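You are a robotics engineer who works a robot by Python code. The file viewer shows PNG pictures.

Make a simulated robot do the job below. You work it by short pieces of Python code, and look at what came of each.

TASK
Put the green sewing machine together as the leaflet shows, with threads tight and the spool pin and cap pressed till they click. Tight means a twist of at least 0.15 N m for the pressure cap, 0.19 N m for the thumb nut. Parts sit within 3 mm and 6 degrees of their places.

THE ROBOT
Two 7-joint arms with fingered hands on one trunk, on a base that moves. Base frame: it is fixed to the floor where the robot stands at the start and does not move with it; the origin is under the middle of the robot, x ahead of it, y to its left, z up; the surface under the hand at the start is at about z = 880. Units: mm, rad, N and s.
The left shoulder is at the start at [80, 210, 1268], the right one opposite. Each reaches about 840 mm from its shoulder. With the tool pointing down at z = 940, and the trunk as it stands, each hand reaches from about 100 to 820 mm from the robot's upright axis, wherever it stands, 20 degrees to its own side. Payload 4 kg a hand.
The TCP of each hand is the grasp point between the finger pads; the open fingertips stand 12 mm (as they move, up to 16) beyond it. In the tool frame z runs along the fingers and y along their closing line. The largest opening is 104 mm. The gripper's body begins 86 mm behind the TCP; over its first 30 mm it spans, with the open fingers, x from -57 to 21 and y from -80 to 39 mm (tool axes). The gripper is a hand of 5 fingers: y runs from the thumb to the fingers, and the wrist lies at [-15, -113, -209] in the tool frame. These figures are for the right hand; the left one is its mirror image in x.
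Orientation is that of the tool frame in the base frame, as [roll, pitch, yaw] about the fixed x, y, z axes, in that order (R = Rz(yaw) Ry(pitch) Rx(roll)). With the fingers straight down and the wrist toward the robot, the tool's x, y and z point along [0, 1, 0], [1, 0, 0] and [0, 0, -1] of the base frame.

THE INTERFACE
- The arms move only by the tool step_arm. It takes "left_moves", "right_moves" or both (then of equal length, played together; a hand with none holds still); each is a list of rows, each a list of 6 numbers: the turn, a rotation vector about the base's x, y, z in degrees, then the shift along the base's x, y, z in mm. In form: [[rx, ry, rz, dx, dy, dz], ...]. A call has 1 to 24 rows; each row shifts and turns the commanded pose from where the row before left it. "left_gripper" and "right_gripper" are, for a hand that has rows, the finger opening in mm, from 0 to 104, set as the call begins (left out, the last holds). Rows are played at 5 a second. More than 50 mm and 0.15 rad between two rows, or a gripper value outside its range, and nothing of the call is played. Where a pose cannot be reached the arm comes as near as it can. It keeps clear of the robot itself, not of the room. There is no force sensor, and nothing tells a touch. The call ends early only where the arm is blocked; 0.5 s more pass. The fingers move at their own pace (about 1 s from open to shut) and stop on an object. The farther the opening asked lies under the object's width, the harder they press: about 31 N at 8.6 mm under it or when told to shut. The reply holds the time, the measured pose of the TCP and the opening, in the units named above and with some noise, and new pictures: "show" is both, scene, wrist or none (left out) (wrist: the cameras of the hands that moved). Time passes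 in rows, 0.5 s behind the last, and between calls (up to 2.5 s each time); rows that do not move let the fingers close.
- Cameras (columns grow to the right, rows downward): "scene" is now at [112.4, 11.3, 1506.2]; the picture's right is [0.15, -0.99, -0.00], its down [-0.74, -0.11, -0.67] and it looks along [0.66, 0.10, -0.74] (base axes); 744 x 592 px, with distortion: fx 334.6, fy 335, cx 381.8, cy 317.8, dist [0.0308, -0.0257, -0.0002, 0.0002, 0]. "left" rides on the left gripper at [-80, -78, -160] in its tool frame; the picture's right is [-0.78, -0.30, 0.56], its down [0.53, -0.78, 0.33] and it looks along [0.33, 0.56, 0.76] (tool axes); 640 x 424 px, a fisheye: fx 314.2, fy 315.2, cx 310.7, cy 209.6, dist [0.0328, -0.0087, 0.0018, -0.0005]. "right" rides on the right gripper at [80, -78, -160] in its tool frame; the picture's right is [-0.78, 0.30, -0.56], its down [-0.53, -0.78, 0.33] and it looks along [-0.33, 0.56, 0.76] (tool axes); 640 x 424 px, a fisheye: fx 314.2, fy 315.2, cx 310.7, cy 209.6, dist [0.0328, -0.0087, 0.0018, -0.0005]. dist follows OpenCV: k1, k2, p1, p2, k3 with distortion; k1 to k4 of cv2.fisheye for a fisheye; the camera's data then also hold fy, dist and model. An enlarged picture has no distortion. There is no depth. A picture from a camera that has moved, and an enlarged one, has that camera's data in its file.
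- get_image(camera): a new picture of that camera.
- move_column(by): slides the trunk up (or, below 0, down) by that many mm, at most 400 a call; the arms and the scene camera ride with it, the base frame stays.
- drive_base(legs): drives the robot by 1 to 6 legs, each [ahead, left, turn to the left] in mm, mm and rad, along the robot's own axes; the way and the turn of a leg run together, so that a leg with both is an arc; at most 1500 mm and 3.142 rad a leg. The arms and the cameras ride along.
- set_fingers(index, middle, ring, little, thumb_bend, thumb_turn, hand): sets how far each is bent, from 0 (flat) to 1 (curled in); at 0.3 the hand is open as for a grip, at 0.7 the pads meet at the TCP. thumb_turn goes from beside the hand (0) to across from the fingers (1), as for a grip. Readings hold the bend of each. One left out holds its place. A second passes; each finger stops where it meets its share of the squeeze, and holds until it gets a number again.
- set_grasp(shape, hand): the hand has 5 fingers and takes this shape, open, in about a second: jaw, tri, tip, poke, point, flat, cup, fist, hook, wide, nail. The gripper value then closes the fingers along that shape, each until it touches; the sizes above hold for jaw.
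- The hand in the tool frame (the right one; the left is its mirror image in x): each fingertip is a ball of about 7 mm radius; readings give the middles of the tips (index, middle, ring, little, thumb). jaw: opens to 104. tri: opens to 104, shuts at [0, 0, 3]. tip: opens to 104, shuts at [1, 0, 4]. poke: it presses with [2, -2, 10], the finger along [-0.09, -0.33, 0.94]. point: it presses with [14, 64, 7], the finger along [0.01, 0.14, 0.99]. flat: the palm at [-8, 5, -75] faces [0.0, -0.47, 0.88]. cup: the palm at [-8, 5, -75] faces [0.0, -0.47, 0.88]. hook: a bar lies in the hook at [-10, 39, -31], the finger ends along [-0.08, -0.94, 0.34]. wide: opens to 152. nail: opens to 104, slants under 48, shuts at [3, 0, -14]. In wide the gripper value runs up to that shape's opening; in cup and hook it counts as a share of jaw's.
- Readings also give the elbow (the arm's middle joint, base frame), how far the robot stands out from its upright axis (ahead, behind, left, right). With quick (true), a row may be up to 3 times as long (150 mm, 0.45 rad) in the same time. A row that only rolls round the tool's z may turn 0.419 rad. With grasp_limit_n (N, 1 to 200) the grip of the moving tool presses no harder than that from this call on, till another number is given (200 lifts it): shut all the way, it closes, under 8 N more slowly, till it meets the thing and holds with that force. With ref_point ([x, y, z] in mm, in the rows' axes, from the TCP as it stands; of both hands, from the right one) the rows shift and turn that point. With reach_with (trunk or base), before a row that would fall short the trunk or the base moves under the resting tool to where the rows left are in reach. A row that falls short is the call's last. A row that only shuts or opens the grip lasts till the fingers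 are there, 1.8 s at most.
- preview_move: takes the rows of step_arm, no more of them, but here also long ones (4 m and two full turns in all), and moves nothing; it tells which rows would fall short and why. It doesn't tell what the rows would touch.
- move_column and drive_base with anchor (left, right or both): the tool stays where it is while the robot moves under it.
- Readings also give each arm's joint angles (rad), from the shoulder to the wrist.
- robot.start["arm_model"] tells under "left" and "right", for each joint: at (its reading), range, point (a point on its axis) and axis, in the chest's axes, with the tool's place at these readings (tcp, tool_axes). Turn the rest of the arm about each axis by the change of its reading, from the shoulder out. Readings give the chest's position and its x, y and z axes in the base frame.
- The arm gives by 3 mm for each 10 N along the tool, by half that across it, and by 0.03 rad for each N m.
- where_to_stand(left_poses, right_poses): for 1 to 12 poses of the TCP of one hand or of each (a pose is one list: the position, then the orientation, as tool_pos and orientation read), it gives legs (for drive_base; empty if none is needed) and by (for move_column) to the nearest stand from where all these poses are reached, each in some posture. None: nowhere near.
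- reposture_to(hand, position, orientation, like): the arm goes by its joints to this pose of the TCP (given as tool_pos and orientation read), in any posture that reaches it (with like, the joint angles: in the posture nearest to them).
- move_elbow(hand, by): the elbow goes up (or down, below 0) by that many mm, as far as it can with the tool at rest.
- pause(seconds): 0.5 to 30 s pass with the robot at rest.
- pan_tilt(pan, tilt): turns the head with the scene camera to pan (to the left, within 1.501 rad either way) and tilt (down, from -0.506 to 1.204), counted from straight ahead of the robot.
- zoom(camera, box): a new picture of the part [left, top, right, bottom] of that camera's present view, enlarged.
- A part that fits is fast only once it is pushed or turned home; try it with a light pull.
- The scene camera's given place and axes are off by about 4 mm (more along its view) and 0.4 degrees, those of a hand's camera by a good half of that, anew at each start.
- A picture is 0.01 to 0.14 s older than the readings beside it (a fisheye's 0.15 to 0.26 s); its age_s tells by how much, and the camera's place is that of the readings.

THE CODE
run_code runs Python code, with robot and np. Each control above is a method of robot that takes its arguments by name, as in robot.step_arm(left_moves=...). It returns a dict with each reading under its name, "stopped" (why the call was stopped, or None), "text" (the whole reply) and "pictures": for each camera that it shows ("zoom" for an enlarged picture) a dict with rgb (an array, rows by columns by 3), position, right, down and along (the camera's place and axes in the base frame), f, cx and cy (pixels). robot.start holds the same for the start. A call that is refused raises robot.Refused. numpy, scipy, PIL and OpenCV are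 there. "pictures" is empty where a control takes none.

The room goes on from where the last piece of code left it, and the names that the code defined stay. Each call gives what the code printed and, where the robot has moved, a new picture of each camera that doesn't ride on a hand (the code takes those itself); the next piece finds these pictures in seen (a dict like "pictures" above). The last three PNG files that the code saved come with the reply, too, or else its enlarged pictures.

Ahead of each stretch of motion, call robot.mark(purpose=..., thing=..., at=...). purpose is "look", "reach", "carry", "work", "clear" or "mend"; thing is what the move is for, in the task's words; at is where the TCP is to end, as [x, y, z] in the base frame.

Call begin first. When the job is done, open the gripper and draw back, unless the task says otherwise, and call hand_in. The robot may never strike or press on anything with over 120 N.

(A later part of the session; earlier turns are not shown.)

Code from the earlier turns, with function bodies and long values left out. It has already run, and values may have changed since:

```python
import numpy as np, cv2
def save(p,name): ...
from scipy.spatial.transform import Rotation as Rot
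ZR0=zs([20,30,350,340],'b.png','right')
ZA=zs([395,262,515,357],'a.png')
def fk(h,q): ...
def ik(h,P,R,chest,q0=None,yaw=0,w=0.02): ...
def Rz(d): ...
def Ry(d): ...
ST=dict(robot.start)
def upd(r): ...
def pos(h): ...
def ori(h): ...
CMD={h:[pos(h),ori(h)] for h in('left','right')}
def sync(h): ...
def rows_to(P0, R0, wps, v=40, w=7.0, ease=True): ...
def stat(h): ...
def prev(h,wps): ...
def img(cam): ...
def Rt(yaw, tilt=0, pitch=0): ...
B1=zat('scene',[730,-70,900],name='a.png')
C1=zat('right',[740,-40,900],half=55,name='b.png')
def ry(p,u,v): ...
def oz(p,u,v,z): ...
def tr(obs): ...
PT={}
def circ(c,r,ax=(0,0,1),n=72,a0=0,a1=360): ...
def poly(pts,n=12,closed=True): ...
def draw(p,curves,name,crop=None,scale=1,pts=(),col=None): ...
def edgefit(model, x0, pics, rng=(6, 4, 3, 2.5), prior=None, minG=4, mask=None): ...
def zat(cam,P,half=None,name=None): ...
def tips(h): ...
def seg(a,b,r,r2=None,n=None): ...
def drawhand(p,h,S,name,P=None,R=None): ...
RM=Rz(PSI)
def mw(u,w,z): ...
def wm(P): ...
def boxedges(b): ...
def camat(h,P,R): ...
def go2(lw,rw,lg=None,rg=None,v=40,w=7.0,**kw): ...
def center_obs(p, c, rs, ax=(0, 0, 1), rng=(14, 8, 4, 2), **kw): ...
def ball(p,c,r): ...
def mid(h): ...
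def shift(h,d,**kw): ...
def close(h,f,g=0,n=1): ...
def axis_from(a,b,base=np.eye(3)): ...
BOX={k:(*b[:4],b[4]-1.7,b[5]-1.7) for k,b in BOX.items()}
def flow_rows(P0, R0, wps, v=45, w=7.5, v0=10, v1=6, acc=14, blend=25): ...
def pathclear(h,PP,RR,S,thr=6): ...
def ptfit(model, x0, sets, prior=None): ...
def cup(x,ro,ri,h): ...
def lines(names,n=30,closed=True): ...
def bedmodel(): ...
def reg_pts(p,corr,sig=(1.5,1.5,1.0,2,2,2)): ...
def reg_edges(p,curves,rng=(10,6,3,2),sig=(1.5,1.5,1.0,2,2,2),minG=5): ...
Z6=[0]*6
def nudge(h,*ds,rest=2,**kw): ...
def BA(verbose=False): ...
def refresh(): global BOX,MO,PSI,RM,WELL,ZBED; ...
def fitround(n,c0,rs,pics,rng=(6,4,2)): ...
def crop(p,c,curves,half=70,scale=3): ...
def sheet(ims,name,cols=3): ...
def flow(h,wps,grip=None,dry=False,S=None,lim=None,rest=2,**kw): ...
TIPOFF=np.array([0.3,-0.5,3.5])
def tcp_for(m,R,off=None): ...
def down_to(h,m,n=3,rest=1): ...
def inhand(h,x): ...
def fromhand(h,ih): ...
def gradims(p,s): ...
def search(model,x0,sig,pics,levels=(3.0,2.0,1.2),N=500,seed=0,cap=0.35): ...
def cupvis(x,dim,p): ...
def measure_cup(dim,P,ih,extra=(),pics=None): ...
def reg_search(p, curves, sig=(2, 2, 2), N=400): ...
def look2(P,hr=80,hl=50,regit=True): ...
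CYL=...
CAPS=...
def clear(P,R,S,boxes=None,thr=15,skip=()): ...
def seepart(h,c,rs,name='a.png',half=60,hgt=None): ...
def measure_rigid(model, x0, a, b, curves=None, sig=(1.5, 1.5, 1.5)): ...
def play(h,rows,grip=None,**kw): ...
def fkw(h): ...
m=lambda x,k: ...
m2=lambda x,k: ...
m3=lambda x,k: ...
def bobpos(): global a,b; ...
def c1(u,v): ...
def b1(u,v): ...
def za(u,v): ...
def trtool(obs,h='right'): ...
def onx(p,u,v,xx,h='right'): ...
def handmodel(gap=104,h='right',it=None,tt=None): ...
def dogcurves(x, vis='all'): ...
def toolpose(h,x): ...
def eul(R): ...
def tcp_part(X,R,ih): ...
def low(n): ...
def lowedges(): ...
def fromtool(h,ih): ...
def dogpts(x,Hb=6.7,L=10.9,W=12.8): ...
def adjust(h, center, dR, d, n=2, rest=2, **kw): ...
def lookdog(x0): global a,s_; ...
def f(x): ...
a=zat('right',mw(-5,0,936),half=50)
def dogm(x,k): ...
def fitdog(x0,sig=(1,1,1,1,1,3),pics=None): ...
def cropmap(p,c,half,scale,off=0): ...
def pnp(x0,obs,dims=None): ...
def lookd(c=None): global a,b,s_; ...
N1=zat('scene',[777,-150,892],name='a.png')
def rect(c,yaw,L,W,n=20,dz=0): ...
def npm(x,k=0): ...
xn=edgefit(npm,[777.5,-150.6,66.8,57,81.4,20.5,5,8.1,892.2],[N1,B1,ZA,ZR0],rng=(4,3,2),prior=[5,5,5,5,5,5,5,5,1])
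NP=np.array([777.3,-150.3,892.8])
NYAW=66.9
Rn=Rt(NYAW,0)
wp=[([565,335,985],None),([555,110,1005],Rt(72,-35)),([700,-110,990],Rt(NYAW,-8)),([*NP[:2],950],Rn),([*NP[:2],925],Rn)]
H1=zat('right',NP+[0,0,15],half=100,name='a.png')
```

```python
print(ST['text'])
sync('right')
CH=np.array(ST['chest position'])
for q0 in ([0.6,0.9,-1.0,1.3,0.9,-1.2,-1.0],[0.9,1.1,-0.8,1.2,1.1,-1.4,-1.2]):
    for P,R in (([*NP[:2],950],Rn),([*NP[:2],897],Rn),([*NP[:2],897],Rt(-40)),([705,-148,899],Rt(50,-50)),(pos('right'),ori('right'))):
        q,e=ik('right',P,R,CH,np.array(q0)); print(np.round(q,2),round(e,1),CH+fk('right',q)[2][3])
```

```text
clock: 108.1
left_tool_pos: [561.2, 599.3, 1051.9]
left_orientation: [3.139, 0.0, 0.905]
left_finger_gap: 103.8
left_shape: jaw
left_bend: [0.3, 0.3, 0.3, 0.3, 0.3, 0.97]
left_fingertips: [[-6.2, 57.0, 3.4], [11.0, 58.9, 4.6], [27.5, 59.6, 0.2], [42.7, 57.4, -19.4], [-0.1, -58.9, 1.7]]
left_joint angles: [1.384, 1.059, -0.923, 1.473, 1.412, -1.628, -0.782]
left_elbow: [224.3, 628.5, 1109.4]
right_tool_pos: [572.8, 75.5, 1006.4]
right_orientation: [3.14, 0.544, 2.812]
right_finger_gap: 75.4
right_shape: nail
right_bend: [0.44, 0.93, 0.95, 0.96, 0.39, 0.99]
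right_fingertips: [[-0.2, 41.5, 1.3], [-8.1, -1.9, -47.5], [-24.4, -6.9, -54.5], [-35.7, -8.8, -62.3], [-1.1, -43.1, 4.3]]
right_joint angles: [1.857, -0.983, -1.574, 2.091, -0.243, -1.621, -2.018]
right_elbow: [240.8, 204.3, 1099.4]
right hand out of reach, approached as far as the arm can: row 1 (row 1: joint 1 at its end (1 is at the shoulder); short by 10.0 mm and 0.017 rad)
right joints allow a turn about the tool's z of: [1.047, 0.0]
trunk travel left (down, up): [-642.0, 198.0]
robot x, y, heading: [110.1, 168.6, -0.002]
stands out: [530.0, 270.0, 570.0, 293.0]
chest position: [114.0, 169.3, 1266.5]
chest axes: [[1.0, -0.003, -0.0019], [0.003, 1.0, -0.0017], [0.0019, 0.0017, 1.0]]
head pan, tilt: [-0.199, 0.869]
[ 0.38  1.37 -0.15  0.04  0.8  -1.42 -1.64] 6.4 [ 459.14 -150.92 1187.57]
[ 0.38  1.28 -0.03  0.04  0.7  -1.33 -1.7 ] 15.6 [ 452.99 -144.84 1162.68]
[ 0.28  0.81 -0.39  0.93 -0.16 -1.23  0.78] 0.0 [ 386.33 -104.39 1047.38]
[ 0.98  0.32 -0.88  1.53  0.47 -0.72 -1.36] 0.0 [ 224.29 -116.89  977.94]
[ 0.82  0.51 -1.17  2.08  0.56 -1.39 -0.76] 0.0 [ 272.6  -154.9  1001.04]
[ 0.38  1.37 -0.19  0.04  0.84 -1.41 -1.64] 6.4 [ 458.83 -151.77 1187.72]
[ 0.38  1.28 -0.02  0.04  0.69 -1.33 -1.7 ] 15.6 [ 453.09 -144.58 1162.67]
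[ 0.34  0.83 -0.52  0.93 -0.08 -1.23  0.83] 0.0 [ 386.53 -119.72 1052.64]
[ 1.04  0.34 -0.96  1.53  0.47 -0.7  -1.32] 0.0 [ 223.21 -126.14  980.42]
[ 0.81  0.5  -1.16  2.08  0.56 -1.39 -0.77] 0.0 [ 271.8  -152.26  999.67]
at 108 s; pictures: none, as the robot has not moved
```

```python
q0=np.array(ST['right_joint angles'])
for P,R in (([660,-100,1060],Rt(NYAW,-5)),([600,-60,1080],Rt(NYAW,-15)),([700,-130,1050],Rt(NYAW,0))):
    q1,e=ik('right',P,R,CH,np.array([0.9,0.9,-0.9,1.4,0.9,-1.4,-1.2])); print(P,np.round(q1,2),e)
    for t in np.linspace(0,1,9):
        p,r_,pts=fk('right',q0+(q1-q0)*t); print('  ',(CH+p).round(),(CH+pts[3]).round(),clear(CH+p,r_,handmodel(70),thr=30))
```

```text
[660, -100, 1060] [ 0.74  1.03 -0.65  1.31  1.21 -1.73 -0.98] 3.876480083850931e-05
   [ 572.   79. 1008.] [ 243.  205. 1100.] {}
   [532.  98. 927.] [ 201.  162. 1045.] {'bedR': (9.2, [1, 42, 4]), 'rimL': (22.9, [0, -42, 2])}
   [491.  81. 860.] [ 173.  102. 1003.] {'bedR': (19.3, [-44, 19, -50]), 'rimL': (1.0, [0, -46, -20]), 'rimF': (-6.9, [0, -42, 2])}
   [466.  36. 816.] [163.  31. 976.] {'rimL': (-11.5, [-27, 13, -39]), 'rimF': (-10.7, [-25, -3, -47])}
   [466. -23. 802.] [174. -43. 967.] {'fpknob': (20.8, [-38, -42, -110]), 'rimL': (17.2, [6, 43, -35]), 'rimF': (-13.1, [-11, 27, -75])}
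   [495. -80. 820.] [ 204. -112.  975.] {'pcap': (22.1, [-15, -62, -128]), 'fpknob': (-11.0, [-36, -9, -61]), 'rimF': (-12.7, [0, -46, -20])}
   [ 546. -118.  870.] [ 251. -167. 1001.] {'pcap': (-17.7, [0, -46, -20]), 'fpknob': (10.0, [7, 37, -47]), 'd4': (13.0, [-44, 19, -50])}
   [ 607. -126.  951.] [ 308. -203. 1043.] {}
   [ 660. -100. 1060.] [ 366. -217. 1098.] {}
[600, -60, 1080] [ 0.83  0.87 -0.68  1.78  1.13 -1.75 -0.83] 0.00018146471429348043
   [ 572.   79. 1008.] [ 243.  205. 1100.] {}
   [534.  86. 945.] [ 204.  167. 1049.] {'bedR': (3.4, [1, 42, 4])}
   [502.  67. 897.] [ 177.  113. 1009.] {'bedR': (23.8, [-28, 27, -39]), 'rimL': (13.7, [0, -42, 2]), 'rimF': (-5.8, [0, -42, 2])}
   [483.  31. 870.] [164.  49. 981.] {'rimL': (-4.3, [-10, 18, -32]), 'rimF': (-3.9, [-10, 18, -32])}
   [483. -12. 865.] [168. -19. 968.] {'rimL': (0.3, [6, 43, -35]), 'rimF': (-12.0, [6, 43, -35])}
   [502. -51. 886.] [190. -85. 969.] {'fpknob': (23.5, [-26, 0, -40]), 'rimF': (-8.2, [0, -43, -5])}
   [534. -77. 930.] [ 227. -142.  986.] {}
   [571. -81. 996.] [ 275. -185. 1017.] {}
   [ 600.  -60. 1080.] [ 329. -211. 1061.] {}
[700, -130, 1050] [ 0.66  1.17 -0.63  0.93  1.25 -1.71 -1.13] 2.905114194426588e-05
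   [ 572.   79. 1008.] [ 243.  205. 1100.] {}
   [528. 106. 913.] [ 199.  159. 1042.] {'bedR': (14.5, [-28, 27, -39]), 'rimL': (13.1, [0, -42, 2])}
   [479.  88. 830.] [171.  93. 998.] {'bedR': (29.3, [-46, 18, -68]), 'rimL': (2.4, [0, -42, 2]), 'rimF': (1.2, [0, -46, -20])}
   [447.  32. 775.] [164.  15. 973.] {'rimL': (-14.4, [-44, 8, -83]), 'rimF': (-18.4, [-40, -25, -101])}
   [447. -42. 756.] [180. -64. 967.] {'fpknob': (11.0, [-15, -72, -144]), 'rimF': (-29.5, [-15, -65, -133])}
   [ 483. -112.  775.] [ 219. -134.  982.] {'pcap': (-21.2, [-15, -65, -133]), 'fpknob': (-19.7, [-28, 18, -80]), 'rimF': (-13.3, [0, -45, -27])}
   [ 549. -157.  832.] [ 274. -186. 1017.] {'pcap': (-14.5, [1, -33, -78]), 'tspring': (-2.5, [-44, 8, -83]), 'fpknob': (24.2, [6, 43, -35]), 'd3': (14.3, [-48, 18, -81]), 'd4': (-11.8, [-46, 18, -68])}
   [ 629. -165.  925.] [ 337. -214. 1069.] {'spool': (20.7, [0, -46, -20]), 'tspring': (19.3, [1, 42, 4]), 'd3': (11.7, [1, 42, 4]), 'd4': (26.5, [0, -42, 2])}
   [ 700. -130. 1050.] [ 396. -216. 1135.] {}
at 108 s; pictures: none, as the robot has not moved
```

```python
Rc_=CMD['right'][1]
print('wrist',pos('right')+Rc_@[-15,-113,-209])
for P in ([520,60,1006],[500,50,1030],[480,40,1060]):
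    prev('right',[(P,None)]); w_=np.array(P)+Rc_@[-15,-113,-209]; print(w_,np.linalg.norm(w_-[192,-42,967]))
    for qi in (q0,np.array([1.5,-0.3,-1.5,2.2,0,-1.5,-1.5]),np.array([1.0,0.3,-1.2,2.2,0.4,-1.4,-0.9])):
        q,e=ik('right',P,Rc_,CH,qi,w=0.5); print('   ',np.round(q,2),round(e,1),(CH+fk('right',q)[2][3]).round())
```

```text
wrist [ 446.     -0.91 1192.84]
every row is in reach
right fingertips at the last pose, as now bent (base frame): [[534.0, 101.0, 1004.0], [502.0, 65.0, 1050.0], [511.0, 58.0, 1065.0], [516.0, 54.0, 1076.0], [508.0, 21.0, 1002.0]]
[ 393.2   -16.41 1192.44] 303.2497340202463
    [ 1.75 -0.95 -1.44  2.27 -0.18 -1.7  -2.07] 0.0 [ 215.  204. 1094.]
    [ 1.73 -0.44 -1.66  2.27  0.13 -1.72 -1.56] 0.0 [192.  88. 995.]
    [ 1.04  0.23 -1.25  2.27  0.47 -1.52 -0.96] 0.0 [ 206. -103.  973.]
every row is in reach
right fingertips at the last pose, as now bent (base frame): [[514.0, 91.0, 1028.0], [482.0, 55.0, 1074.0], [491.0, 48.0, 1089.0], [496.0, 44.0, 1100.0], [488.0, 11.0, 1026.0]]
[ 373.2   -26.41 1216.44] 308.7029199732992
    [ 1.78 -0.96 -1.5   2.37 -0.22 -1.83 -2.08] 0.0 [ 224.  205. 1097.]
    [ 1.81 -0.49 -1.72  2.37  0.11 -1.86 -1.59] 0.0 [ 206.  100. 1001.]
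    [ 1.04  0.29 -1.2   2.37  0.54 -1.62 -0.89] 0.0 [ 215. -117.  977.]
every row is in reach
right fingertips at the last pose, as now bent (base frame): [[494.0, 81.0, 1058.0], [462.0, 45.0, 1104.0], [471.0, 38.0, 1119.0], [476.0, 34.0, 1130.0], [468.0, 1.0, 1056.0]]
[ 353.2   -36.41 1246.44] 322.65128771416573
    [ 1.86 -1.14 -1.58  2.46 -0.42 -1.94 -2.23] 1.1 [ 249.  227. 1142.]
    [ 1.86 -1.14 -1.58  2.46 -0.42 -1.94 -2.23] 1.1 [ 249.  227. 1142.]
    [ 0.98  0.43 -1.1   2.46  0.68 -1.72 -0.76] 0.0 [ 241. -147.  990.]
at 108 s; pictures: scene
```

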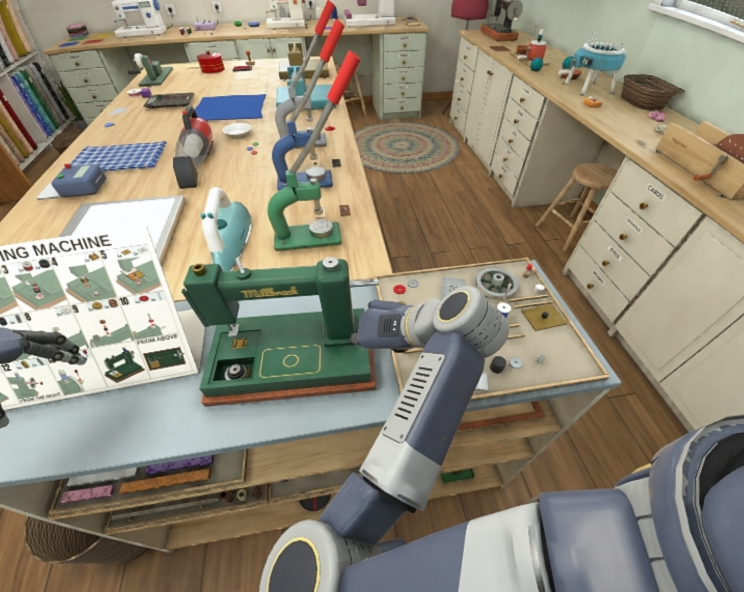

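```python
def play(h,rows,grip=None,**kw):
    r=None
    for i in range(0,len(rows),24):
        a_={h+'_moves':[[float(x) for x in row] for row in rows[i:i+24]]}
        if grip is not None and i==0: a_[h+'_gripper']=float(grip)
        r=upd(robot.step_arm(**a_,**kw))
        bad=[l for l in r['text'].split('\n') if 'out of reach' in l or 'short' in l or 'block' in l]
        if r['stopped'] or bad:
            print(bad); sync(h); raise RuntimeError('move ended early')
        for row in rows[i:i+24]:
            CMD[h]=[CMD[h][0]+np.array(row[3:]),Rot.from_rotvec(np.radians(row[:3])).as_matrix()@CMD[h][1]]
    return r
def flow(h,wps,grip=None,dry=False,S=None,lim=None,rest=2,minclear=-99,**kw):
    rows,PP,RR=flow_rows(*CMD[h],wps,**kw)
    c=pathclear(h,PP,RR,S if S is not None else handmodel(grip if grip is not None else ST[h+'_finger_gap'],h))
    t=robot.preview_move(**{h+'_moves':[[float(x) for x in r_] for r_ in rows_to(*CMD[h],list(zip(PP,RR))[1:][::-1][::max(1,int(np.ceil(len(PP)/24)))][::-1],v=1e4,w=1e3)[0]]})['text'].split('\n')[0]
    print('rows',len(rows),'near',c,'|',t)
    if dry: return
    if not t.startswith('every row') or any(v[0]<minclear for v in c.values()): raise RuntimeError('not played')
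    r=play(h,rows+[Z6]*rest,grip,**({'grasp_limit_n':lim} if lim else {})); stat(h); print('elbow',ST[h+'_elbow'],ST[h+'_joint angles']); return r
robot.mark(purpose='mend',thing='right arm posture',at=[515,45,1012])
flow('right',[([515,45,1012],None)],rest=0,v0=20,v1=20)
r=upd(robot.move_elbow(hand='right',by=-140)); print(ST['right_elbow'],ST['right_joint angles'],pos('right'),[l for l in r['text'].split('\n') if 'elbow' in l])
```

```text
rows 3 near {} | every row is in reach
right t 109.3 pos [ 517.3   46.1 1012.6] dev [2.3 1.1 0.6] rot dev [ 0.06 -0.14  0.  ] gap 68.7
elbow [223.0, 187.2, 1075.9] [1.787, -0.869, -1.477, 2.3, -0.117, -1.78, -2.025]
[199.9, 45.6, 980.7] [1.85, -0.314, -1.791, 2.299, 0.244, -1.744, -1.456] [ 517.2   44.9 1012.2] ['left_elbow: [224.3, 628.5, 1109.4]', 'right_elbow: [199.9, 45.6, 980.7]']
at 111 s; pictures: scene
```

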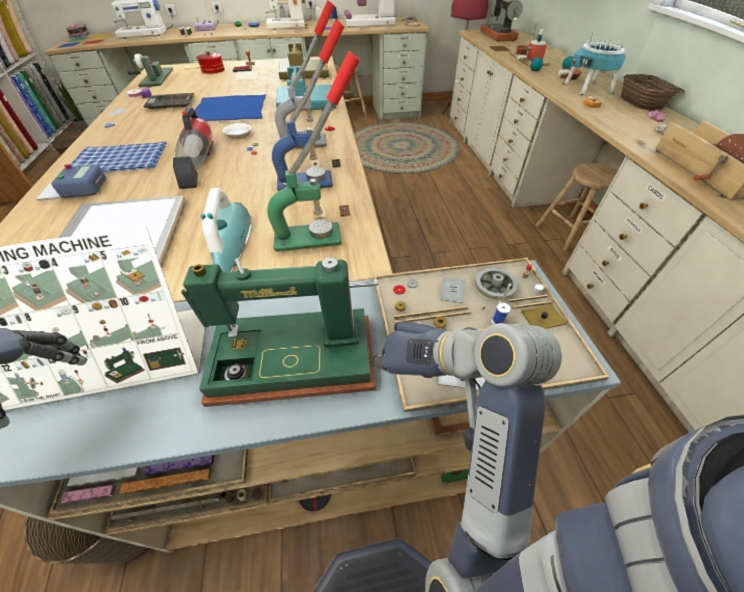

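```python
q0=np.array(ST['right_joint angles']); P,R=[600,-70,1055],Rt(NYAW,-12)
q1,e=ik('right',P,R,CH,np.array([0.95,0.7,-0.9,1.8,0.9,-1.6,-1.0]),w=0.5); print(np.round(q1,2),e); ok=True
for t in np.linspace(0,1,9):
    p,r_,pts=fk('right',q0+(q1-q0)*t); c=clear(CH+p,r_,handmodel(70),thr=30); print('  ',(CH+p).round(),(CH+pts[3]).round(),c); ok&=not c
if ok:
    r=upd(robot.reposture_to(hand='right',position=P,orientation=[float(v) for v in Rot.from_matrix(R).as_euler('xyz')],like=[float(v) for v in q1]))
    CMD['right']=[np.array(P,float),R]; stat('right'); print(ST['right_elbow'],ST['right_joint angles'])
```

```text
[ 0.89  0.85 -0.75  1.73  1.16 -1.72 -0.87] 0.0005404981722706294
   [ 516.   49. 1013.] [197.  50. 980.] {}
   [497.  41. 969.] [180.  11. 971.] {}
   [484.  21. 936.] [172. -32. 967.] {'rimL': (26.0, [1, 42, 4]), 'rimF': (26.7, [1, 42, 4])}
   [480.  -5. 918.] [175. -75. 969.] {'rimL': (10.9, [1, 42, 4]), 'rimF': (5.1, [1, 42, 4])}
   [488. -34. 915.] [ 187. -116.  976.] {'rimF': (6.8, [1, 42, 4])}
   [507. -59. 927.] [ 210. -153.  989.] {'rimF': (28.3, [0, -42, 2])}
   [535. -76. 955.] [ 240. -183. 1007.] {}
   [568. -80. 998.] [ 276. -205. 1030.] {}
   [ 600.  -70. 1055.] [ 316. -216. 1057.] {}
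at 111 s; pictures: none, as the robot has not moved
```

```python
P,R=[530,10,1030],Rt(NYAW,-25)
q1,e=ik('right',P,R,CH,np.array([1.2,0.35,-1.3,2.2,0.5,-1.5,-1.0]),w=1.0); print(np.round(q1,2),e); ok=True
for t in np.linspace(0,1,7):
    p,r_,pts=fk('right',q0+(q1-q0)*t); c=clear(CH+p,r_,handmodel(70),thr=30); print('  ',(CH+p).round(),(CH+pts[3]).round(),c); ok&=not c
if ok:
    r=upd(robot.reposture_to(hand='right',position=P,orientation=[float(v) for v in Rot.from_matrix(R).as_euler('xyz')],like=[float(v) for v in q1]))
    CMD['right']=[np.array(P,float),R]; stat('right'); print(ST['right_elbow'],ST['right_joint angles'])
    prev('right',[([700,-110,990],Rt(NYAW,-8)),([*NP[:2],950],Rn)])
```

```text
[ 1.05  0.52 -1.1   2.22  0.79 -1.6  -0.77] 0.005411604562048918
   [ 516.   49. 1013.] [197.  50. 980.] {}
   [499.  43. 988.] [179.  12. 971.] {}
   [490.  32. 974.] [172. -30. 967.] {}
   [490.  19. 971.] [175. -72. 968.] {}
   [498.   8. 980.] [ 190. -111.  975.] {}
   [512.   5. 999.] [ 214. -146.  986.] {}
   [ 530.   10. 1030.] [ 247. -173. 1003.] {}
right t 113.5 pos [ 529.9    9.9 1030.7] dev [-0.1 -0.1  0.7] rot dev [-0.23  0.06 -0.19] gap 68.6
[248.7, -242.7, 1055.0] [1.194, 0.791, -1.36, 2.231, 0.901, -1.398, -0.567]
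right hand would fall short: row 2 (row 2: joint 4 at its end (1 is at the shoulder); short by 4.0 mm and 0.0 rad; the last pose is in reach with the trunk moved by -50.0 mm; with reach_with the robot looks for a place from which the rows are in reach)
right fingertips at the last pose, as now bent (base frame): [[794.0, -112.0, 949.0], [783.0, -156.0, 998.0], [798.0, -167.0, 1005.0], [807.0, -173.0, 1012.0], [762.0, -189.0, 950.0]]
at 113 s; pictures: scene
```

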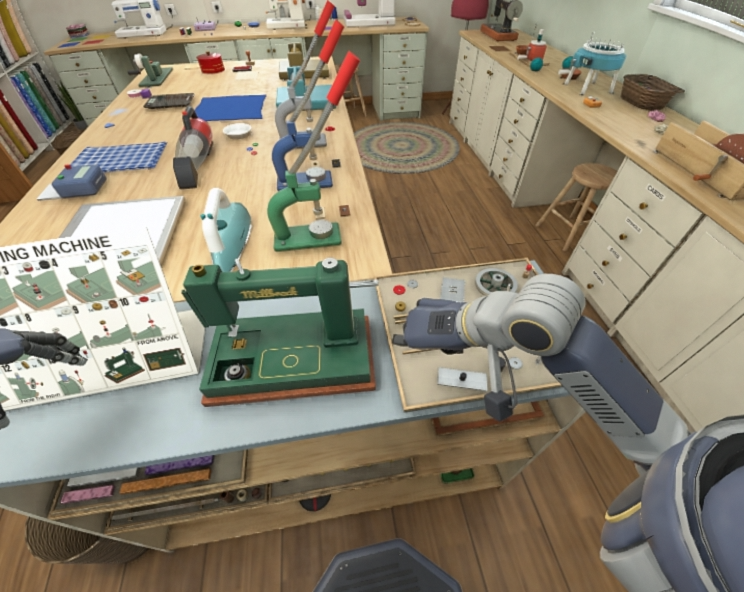

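```python
robot.mark(purpose='reach',thing='needle plate',at=[777,-150,899])
Rn=Rt(NYAW-90,-15); Pn=tcp_for([*NP[:2],896.8],Rn,[0.3,-0.5,2.7])
wp=[([680,-110,1010],Rt(20,-18)),(Pn+[0,0,45],Rn),(Pn+[0,0,16],Rn)]
prev('right',wp+[(Pn,Rn),(Pn,Rt(15,-15)),(Pn,Rt(50,-15)),([705,-148,908],Rt(50,-15)),([705,-148,902],Rt(50,-50))])
flow('right',wp,grip=94,minclear=2)
H1=zat('right',NP+[0,0,5],half=120); H2=zat('scene',NP+[0,0,15],name='b.png')
def plm(x,k=0): return npm(np.r_[x[:3],57.0,81.5,19.8,5.4,8.06,x[3]])
xp=search(plm,[*NP[:2],NYAW,892.8],[2,2,0.5,1.5],[H1],N=300); xp=edgefit(plm,xp,[H1],rng=(3,2))
T=tips('right'); draw(H1,plm(xp)+[ball(H1,T[0],7),ball(H1,T[4],7)],'a.png',pts=T[[0,4]]); print(T[[0,4]],mid('right'))
```

```text
every row is in reach
right fingertips at the last pose, as now bent (base frame): [[733.0, -116.0, 901.0], [679.0, -130.0, 939.0], [681.0, -137.0, 957.0], [681.0, -139.0, 969.0], [678.0, -181.0, 903.0]]
rows 16 near {} | every row is in reach
right t 117.1 pos [ 778.2 -151.8  915.4] dev [ 0.28 -1.68 -0.09] rot dev [-0.16  0.1   0.01] gap 91.7
elbow [401.1, -171.2, 1093.7] [0.459, 0.993, -0.993, 0.941, 0.175, -1.269, 0.679]
search [ 777.44 -149.01   67.07  892.34] 125.5
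fit [ 777.45 -149.15   66.93  892.44] med res 0.28 n 142
[[ 827.89 -173.44  912.27]
 [ 727.34 -131.11  912.05]] [ 777.61 -152.28  912.16]
at 117 s; pictures: scene, b.png, a.png
```

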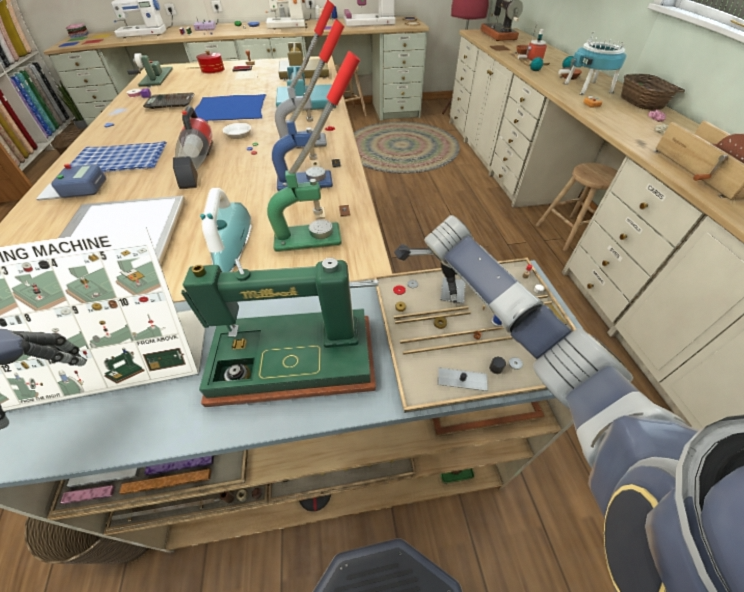

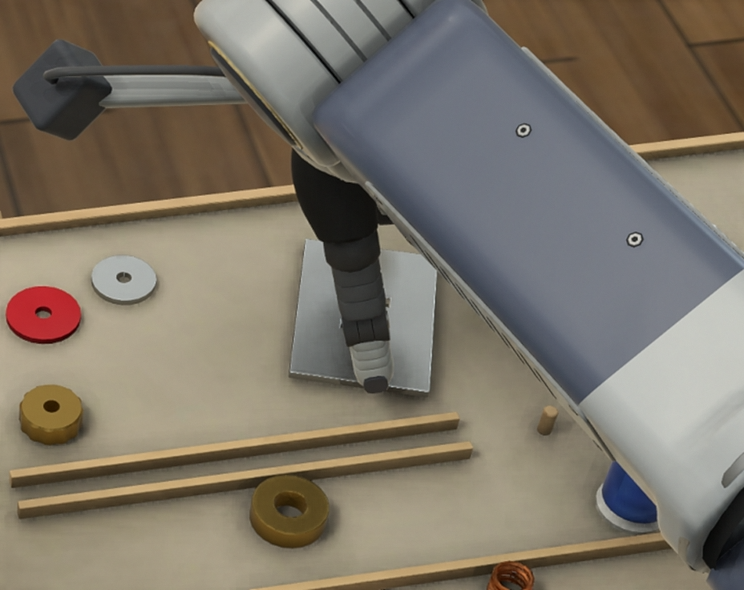

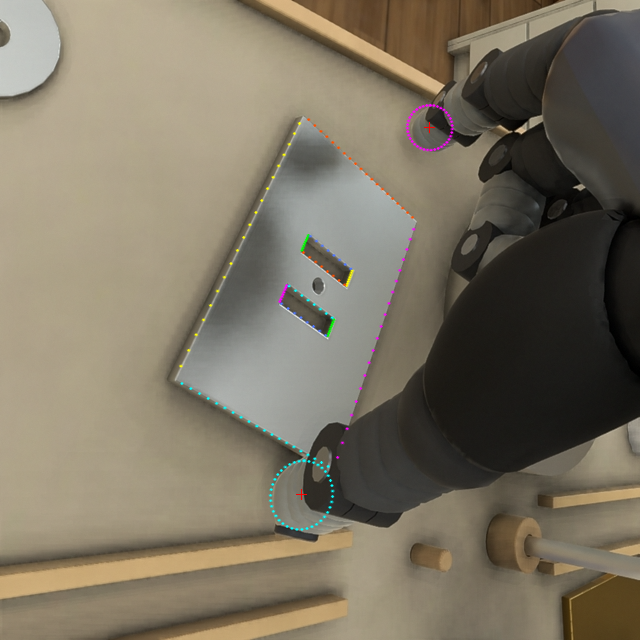

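```python
print(CAPS,CYL,BOX,TIPOFF)
s_=img('scene'); save(s_,'s.png'); save(img('right'),'r.png'); save(img('left'),'l.png')
```

```text
{'d1': ([719, 18], [711, -164]), 'd2': ([703.5, 19], [696, -164]), 'd3': ([645.5, 21], [636, -258]), 'd4': ([614, 22.5], [606, -257]), 'd5': ([712.5, -271], [708.5, -370]), 'd6': ([690, -270], [686, -370]), 'rimL': ([488, 50], [861, 37]), 'rimF': ([488, 50], [472, -375]), 'rimR': ([472, -375], [845, -385]), 'rimB': ([861, 37], [845, -385])} {'spool': (656.9, -219.1, 15, 940), 'pin': (700.7, -246.3, 4, 965), 'pinstand': (700, -246, 10, 902), 'rpin': (np.float64(778.0800599639402), np.float64(-350.0816665936754), 8, np.float64(933.8181839848323)), 'wheel': (773.2, -265, 56, 902), 'hub': (773.2, -265, 13, 917.5), 'pcap': (np.float64(538.7894104414485), np.float64(-161.5114438018905), 15, np.float64(916.068762573648)), 'pspring': (np.float64(535.0637217293743), np.float64(-255.61312741808297), 6, np.float64(910.3765365713551)), 'tspring': (np.float64(625.3182748606268), np.float64(-153.21181396213942), 8.5, np.float64(901.7758255010915)), 'scap': (np.float64(731.9163591851977), np.float64(-361.2325456553369), 13, np.float64(902.8628279842465)), 'slknob': (np.float64(645.6412735479028), np.float64(-328.3687430896239), 7, np.float64(904.0319777631786)), 'fpknob': (np.float64(528.8532708964293), np.float64(-82.28648709936273), 7, np.float64(906.3437402650173)), 'collar': (679.2, -83.9, 15, 898.2), 'nut': (747.3, -4.7, 13, 899), 'peg': (701.5, -200, 3, 901)} {'head': (-22, 28, -26, 26, np.float64(1017.1192127719335), np.float64(1124.1192127719335)), 'rail': (-22, 28, 26, 33, np.float64(1015.1192127719335), np.float64(1109.1192127719335)), 'arm': (-16, 22, -190, -26, np.float64(1067.1192127719335), np.float64(1111.1192127719335)), 'col': (-23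, 29, -236, -184, np.float64(936.1192127719335), np.float64(1118.1192127719335)), 'foot': (-8, 19, -8, 8, np.float64(968.1192127719335), np.float64(971.1192127719335)), 'bars': (-3, 16, -4, 4, np.float64(971.1192127719335), np.float64(1017.1192127719335)), 'shaft': (-3, 9, -292, -236, np.float64(1069.1192127719335), np.float64(1081.1192127719335)), 'boss': (-7, 13, -10, 10, np.float64(1124.1192127719335), np.float64(1136.1192127719335)), 'stud': (0, 6, -68, -62, np.float64(1111.1192127719335), np.float64(1149.1192127719335)), 'sock': (-10, 16, -223, -197, np.float64(1118.1192127719335), np.float64(1130.1192127719335)), 'bedR': (-101, 63, -264, -41.2, np.float64(902.1192127719335), np.float64(936.0192127719334)), 'bedL': (-101, 63, 41.2, 54, np.float64(902.1192127719335), np.float64(936.0192127719334)), 'bedF': (-101, -92.7, -42, 42, np.float64(902.1192127719335), np.float64(936.0192127719334)), 'bedB': (28.5, 63, -42, 42, np.float64(902.1192127719335), np.float64(936.0192127719334)), 'recB': (-36.8, 29, -42, 42, np.float64(902.1192127719335), np.float64(931.4192127719334)), 'recL': (-93, -36, 35.6, 42, np.float64(902.1192127719335), np.float64(931.4192127719334)), 'recR': (-93, -36, -42, -35.4, np.float64(902.1192127719335), np.float64(931.4192127719334)), 'recF': (-93, -84.7, -42, 42, np.float64(902.1192127719335), np.float64(931.4192127719334)), 'wellfloor': (-93, -36, -42, 42, np.float64(897.1192127719335), np.float64(908.4192127719334)), 'table': (-210, 180, -800, 520, np.float64(857.1192127719335), np.float64(885.1192127719335))} [ 0.3 -0.5  3.5]
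at 117 s; pictures: s.png, r.png, l.png
```

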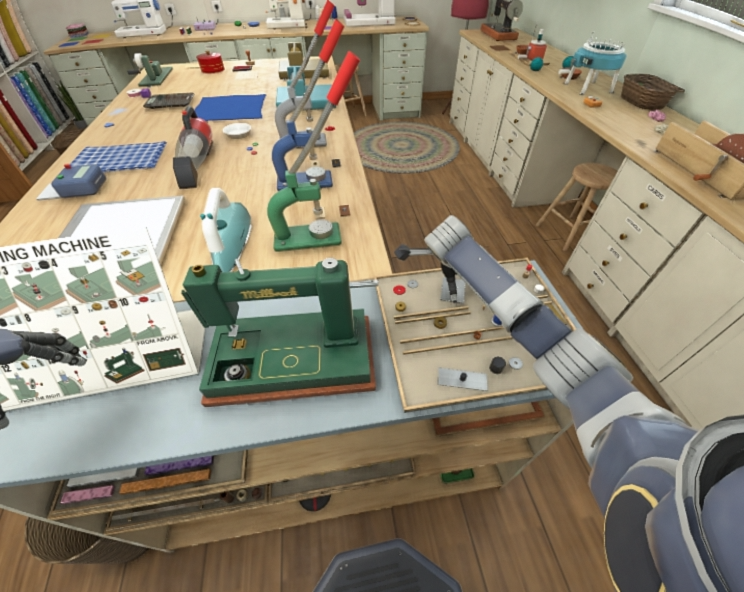

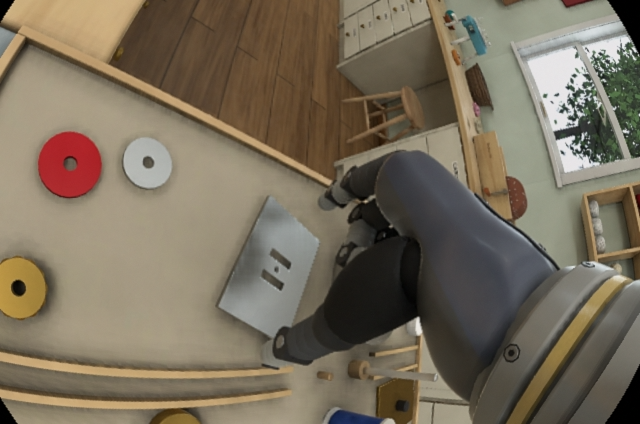

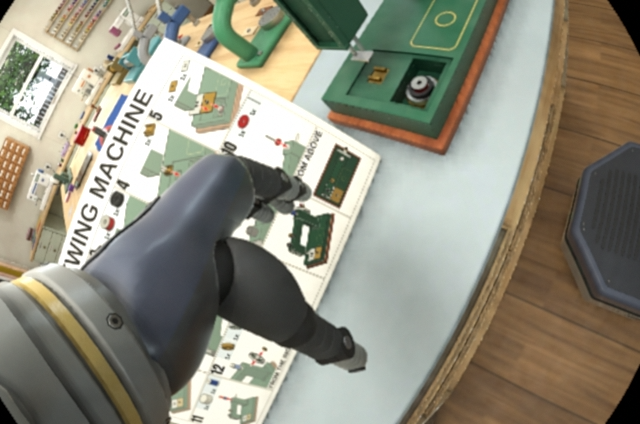

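```python
z=robot.zoom(camera='scene',box=[70,235,190,330])['pictures']['zoom']; save(z,'a.png')
z=robot.zoom(camera='left',box=[140,40,270,150])['pictures']['zoom']; save(z,'b.png')
z=robot.zoom(camera='scene',box=[185,300,305,395])['pictures']['zoom']; save(z,'c.png')
```

```text
at 117 s; pictures: a.png, b.png, c.png
```

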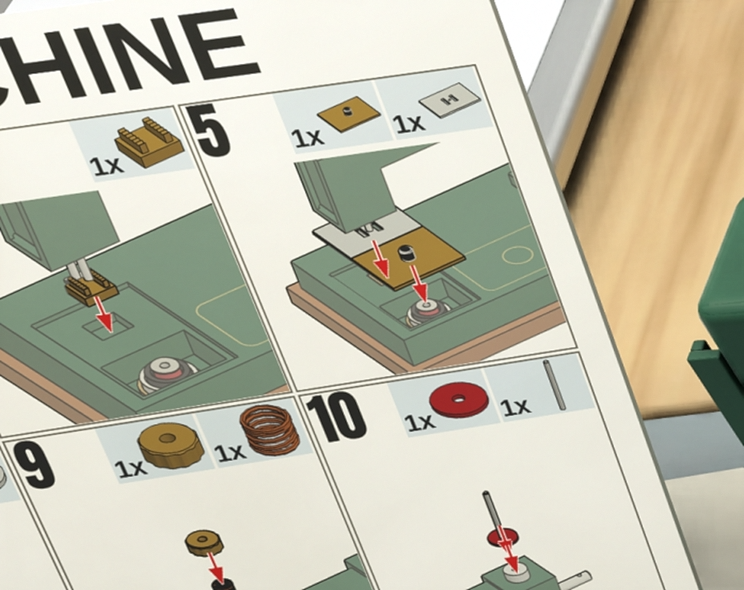

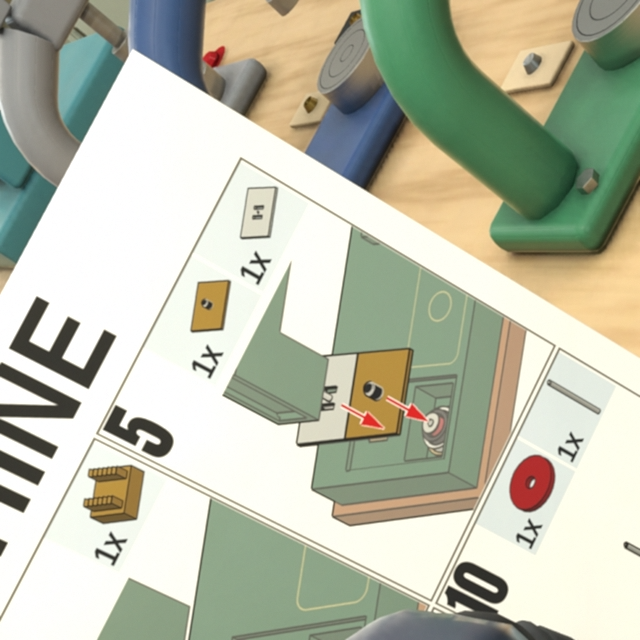

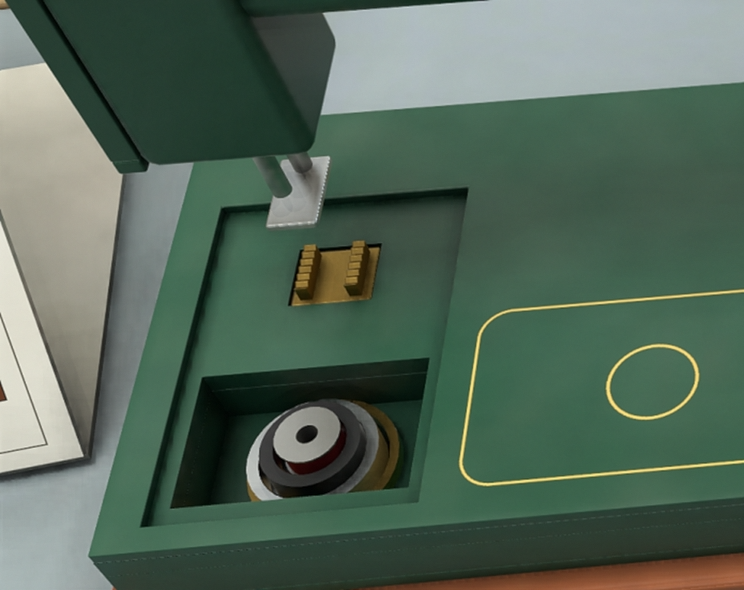

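```python
h='right'
robot.mark(purpose='reach',thing='needle plate',at=[778,-149,898])
print(tips(h)[[0,4]])
nudge(h,(0,2,-7),(0,1,-6),(0,0,-3.5))
print(tips(h)[[0,4]],mid(h))
p=zat('right',[777.45,-149.15,892.4],half=95)
xp=search(plm,[777.45,-149.15,892.44,66.9],[1.5,1.5,0.01,1],[p],N=150)
T=tips(h); draw(p,plm(xp)+[ball(p,T[0],7),ball(p,T[4],7)],'a.png',pts=T[[0,4]])
p2=zat('scene',[777.45,-149.15,892.4],half=45); draw(p2,plm(xp)+[ball(p2,T[0],7),ball(p2,T[4],7)],'b.png',pts=T[[0,4]])
```

```text
[[ 827.89 -173.44  912.27]
 [ 727.34 -131.11  912.05]]
right t 118.2 pos [ 777.6 -148.7  900.6] dev [-0.32 -1.58  1.61] rot dev [-0.16  0.1   0.01] gap 91.7
[[ 827.29 -170.34  897.47]
 [ 726.74 -128.01  897.25]] [ 777.01 -149.18  897.36]
search [ 773.91 -147.86  892.44   66.1 ] 1.3
at 118 s; pictures: scene, a.png, b.png
```

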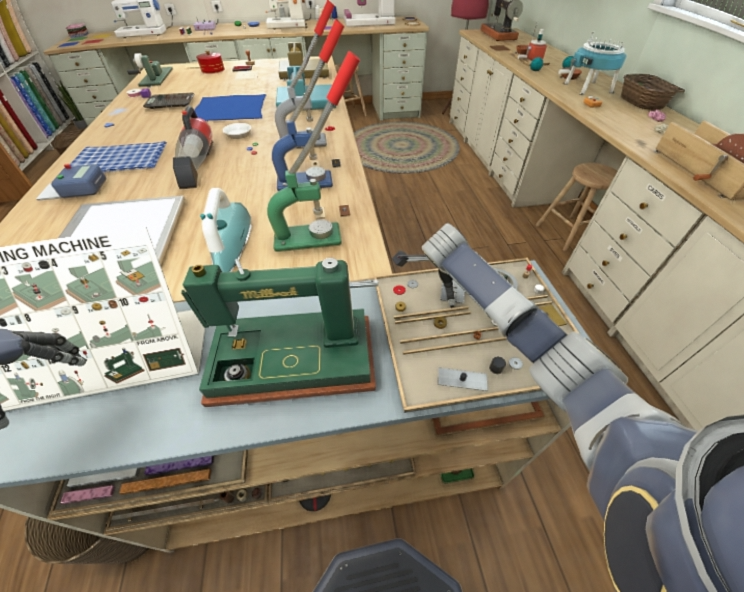

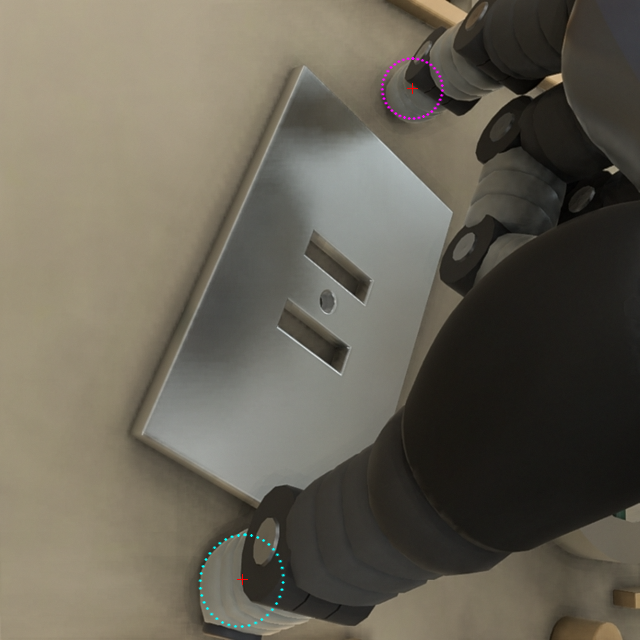

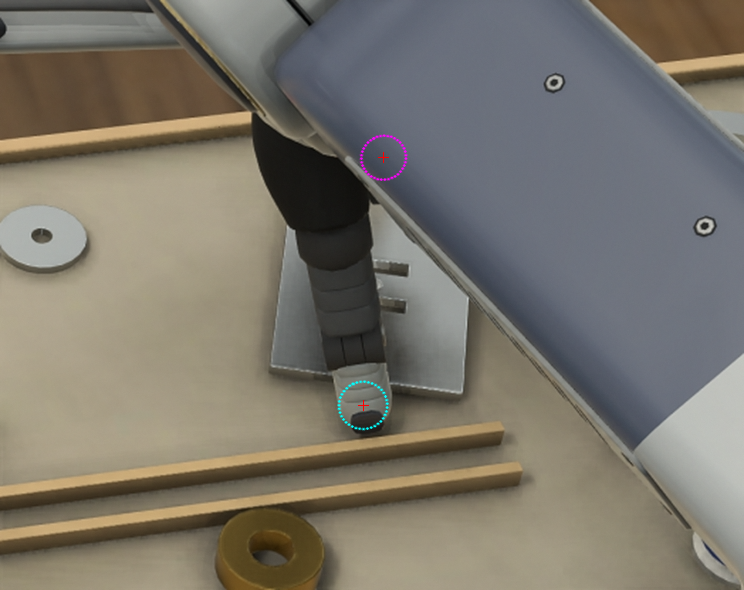

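```python
xp=search(plm,[777.45,-149.15,66.9,892.44],[1.5,1.5,1,0.01],[p],N=150)
xp=edgefit(plm,xp,[p],rng=(3,2),prior=[9,9,9,1.5])
T=tips(h); draw(p,plm(xp)+[ball(p,T[0],7),ball(p,T[4],7)],'a.png',pts=T[[0,4]])
Rpl=Rz(xp[2]); print((T[[0,4]]-[xp[0],xp[1],xp[3]])@Rpl)
```

```text
search [ 776.37 -150.18   66.76  892.44] 109.2
fit [ 776.24 -149.76   66.66  893.13] med res 0.41 n 131
[[  1.33 -55.03   4.35]
 [  0.35  54.06   4.13]]
at 118 s; pictures: a.png
```

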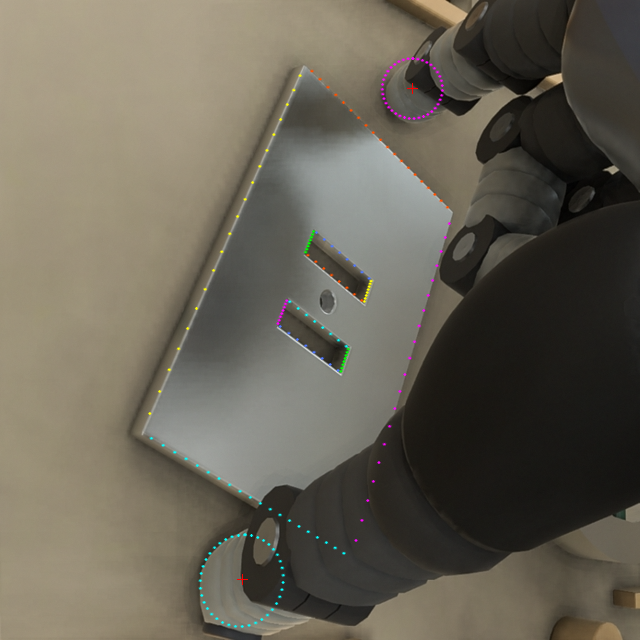

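```python
nudge(h,(0,0,-2.2),rest=1)
print(tips(h)[[0,4]])
close(h,5,n=2)
p=zat('right',[777.45,-149.15,892.4],half=95)
xp=search(plm,xp,[1.5,1.5,1,0.01],[p],N=150)
xp=edgefit(plm,xp,[p],rng=(3,2),prior=[9,9,9,1.5])
T=tips(h); draw(p,plm(xp)+[ball(p,T[0],7),ball(p,T[4],7)],'a.png',pts=T[[0,4]])
Rpl=Rz(xp[2]); print((T[[0,4]]-[xp[0],xp[1],xp[3]])@Rpl)
p2=zat('scene',[777.45,-149.15,892.4],half=45); draw(p2,plm(xp)+[ball(p2,T[0],7),ball(p2,T[4],7)],'b.png',pts=T[[0,4]])
```

```text
right t 118.7 pos [ 778.8 -147.5  897.9] dev [ 0.88 -0.38  1.11] rot dev [-0.16  0.1   0.01] gap 91.7
[[ 828.49 -169.14  894.77]
 [ 727.94 -126.81  894.55]]
right t 119.8 pos [ 777.3 -147.1  901. ] dev [-0.62  0.02  4.21] rot dev [-0.2  -0.01  0.05] gap 71.3
tips [0.1, 41.4, 3.0] [0.5, -45.4, 2.0] mid [ 775.32 -146.65  898.51]
search [ 776.77 -148.48   67.08  893.15] 110.4
fit [ 776.59 -147.98   67.03  893.8 ] med res 0.38 n 130
[[  0.34 -41.71   4.34]
 [  1.11  45.09   5.07]]
at 120 s; pictures: scene, a.png, b.png
```

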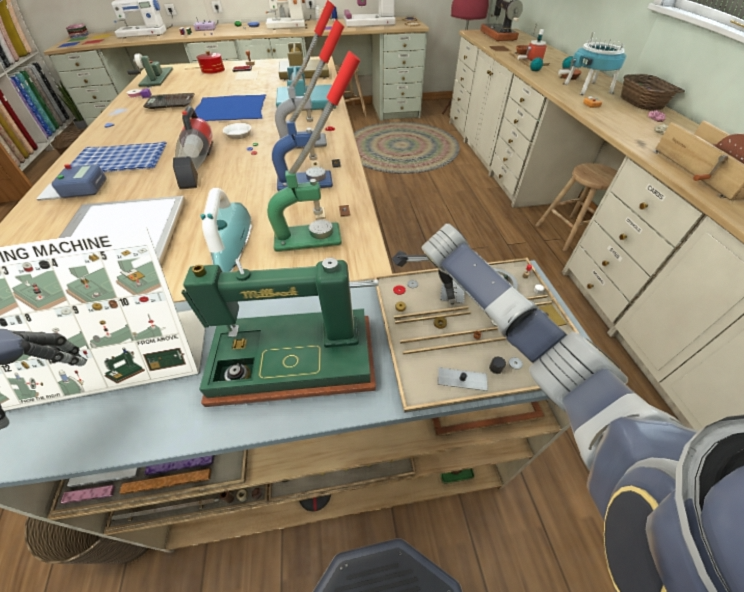

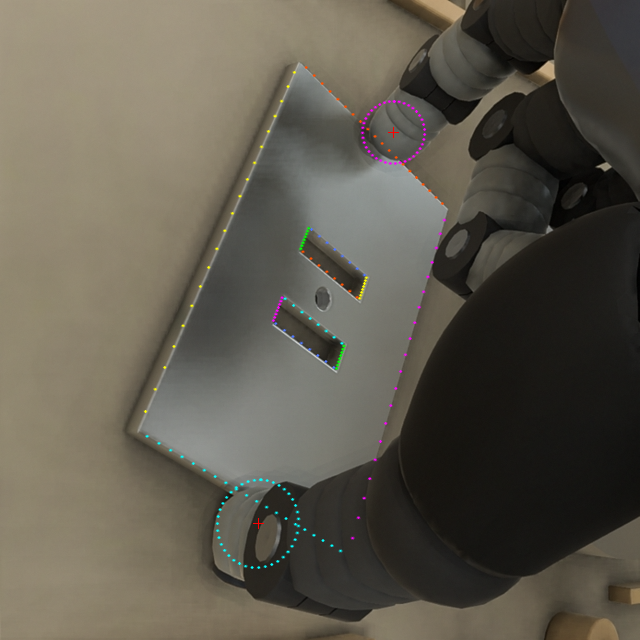

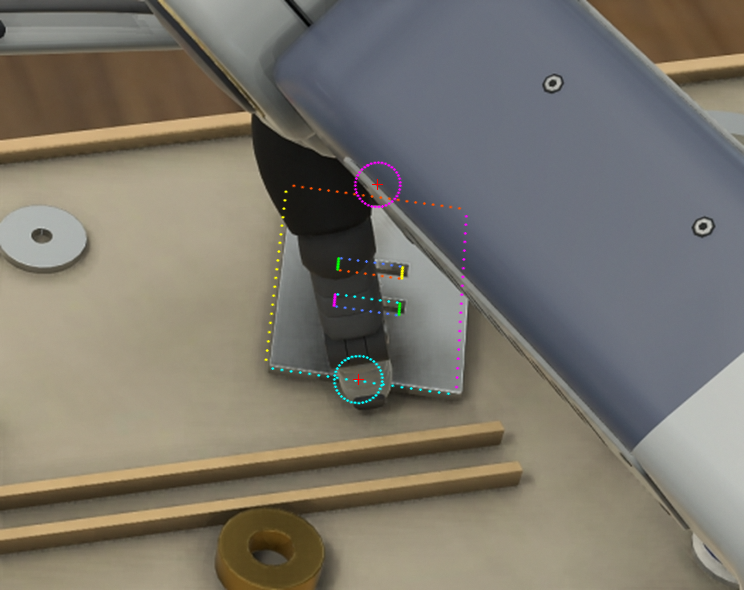

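```python
for i in range(3):
    r=robot.get_image(camera='right'); print({k:r[k] for k in r if k in('clock','right_tool_pos','right_finger_gap','right_fingertips')})
T=tips(h)
a=zat('right',T[0],half=22); b=zat('right',T[4],half=30); c=zat('scene',T[4],half=18)
save(a,'a.png'); save(b,'b.png'); save(c,'c.png'); print(ST.keys())
```

```text
{}
{}
{}
dict_keys(['stopped', 'text', 'clock', 'left_tool_pos', 'left_orientation', 'left_finger_gap', 'left_shape', 'left_bend', 'left_fingertips', 'left_joint angles', 'left_elbow', 'right_tool_pos', 'right_orientation', 'right_finger_gap', 'right_shape', 'right_bend', 'right_fingertips', 'right_joint angles', 'right_elbow', 'trunk travel left (down, up)', 'robot x, y, heading', 'stands out', 'chest position', 'chest axes', 'head pan, tilt', 'pictures', 'arm_model', "left joints allow a turn about the tool's z of", "right joints allow a turn about the tool's z of", 'right hand out of reach, approached as far as the arm can'])
at 120 s; pictures: a.png, b.png, c.png
```

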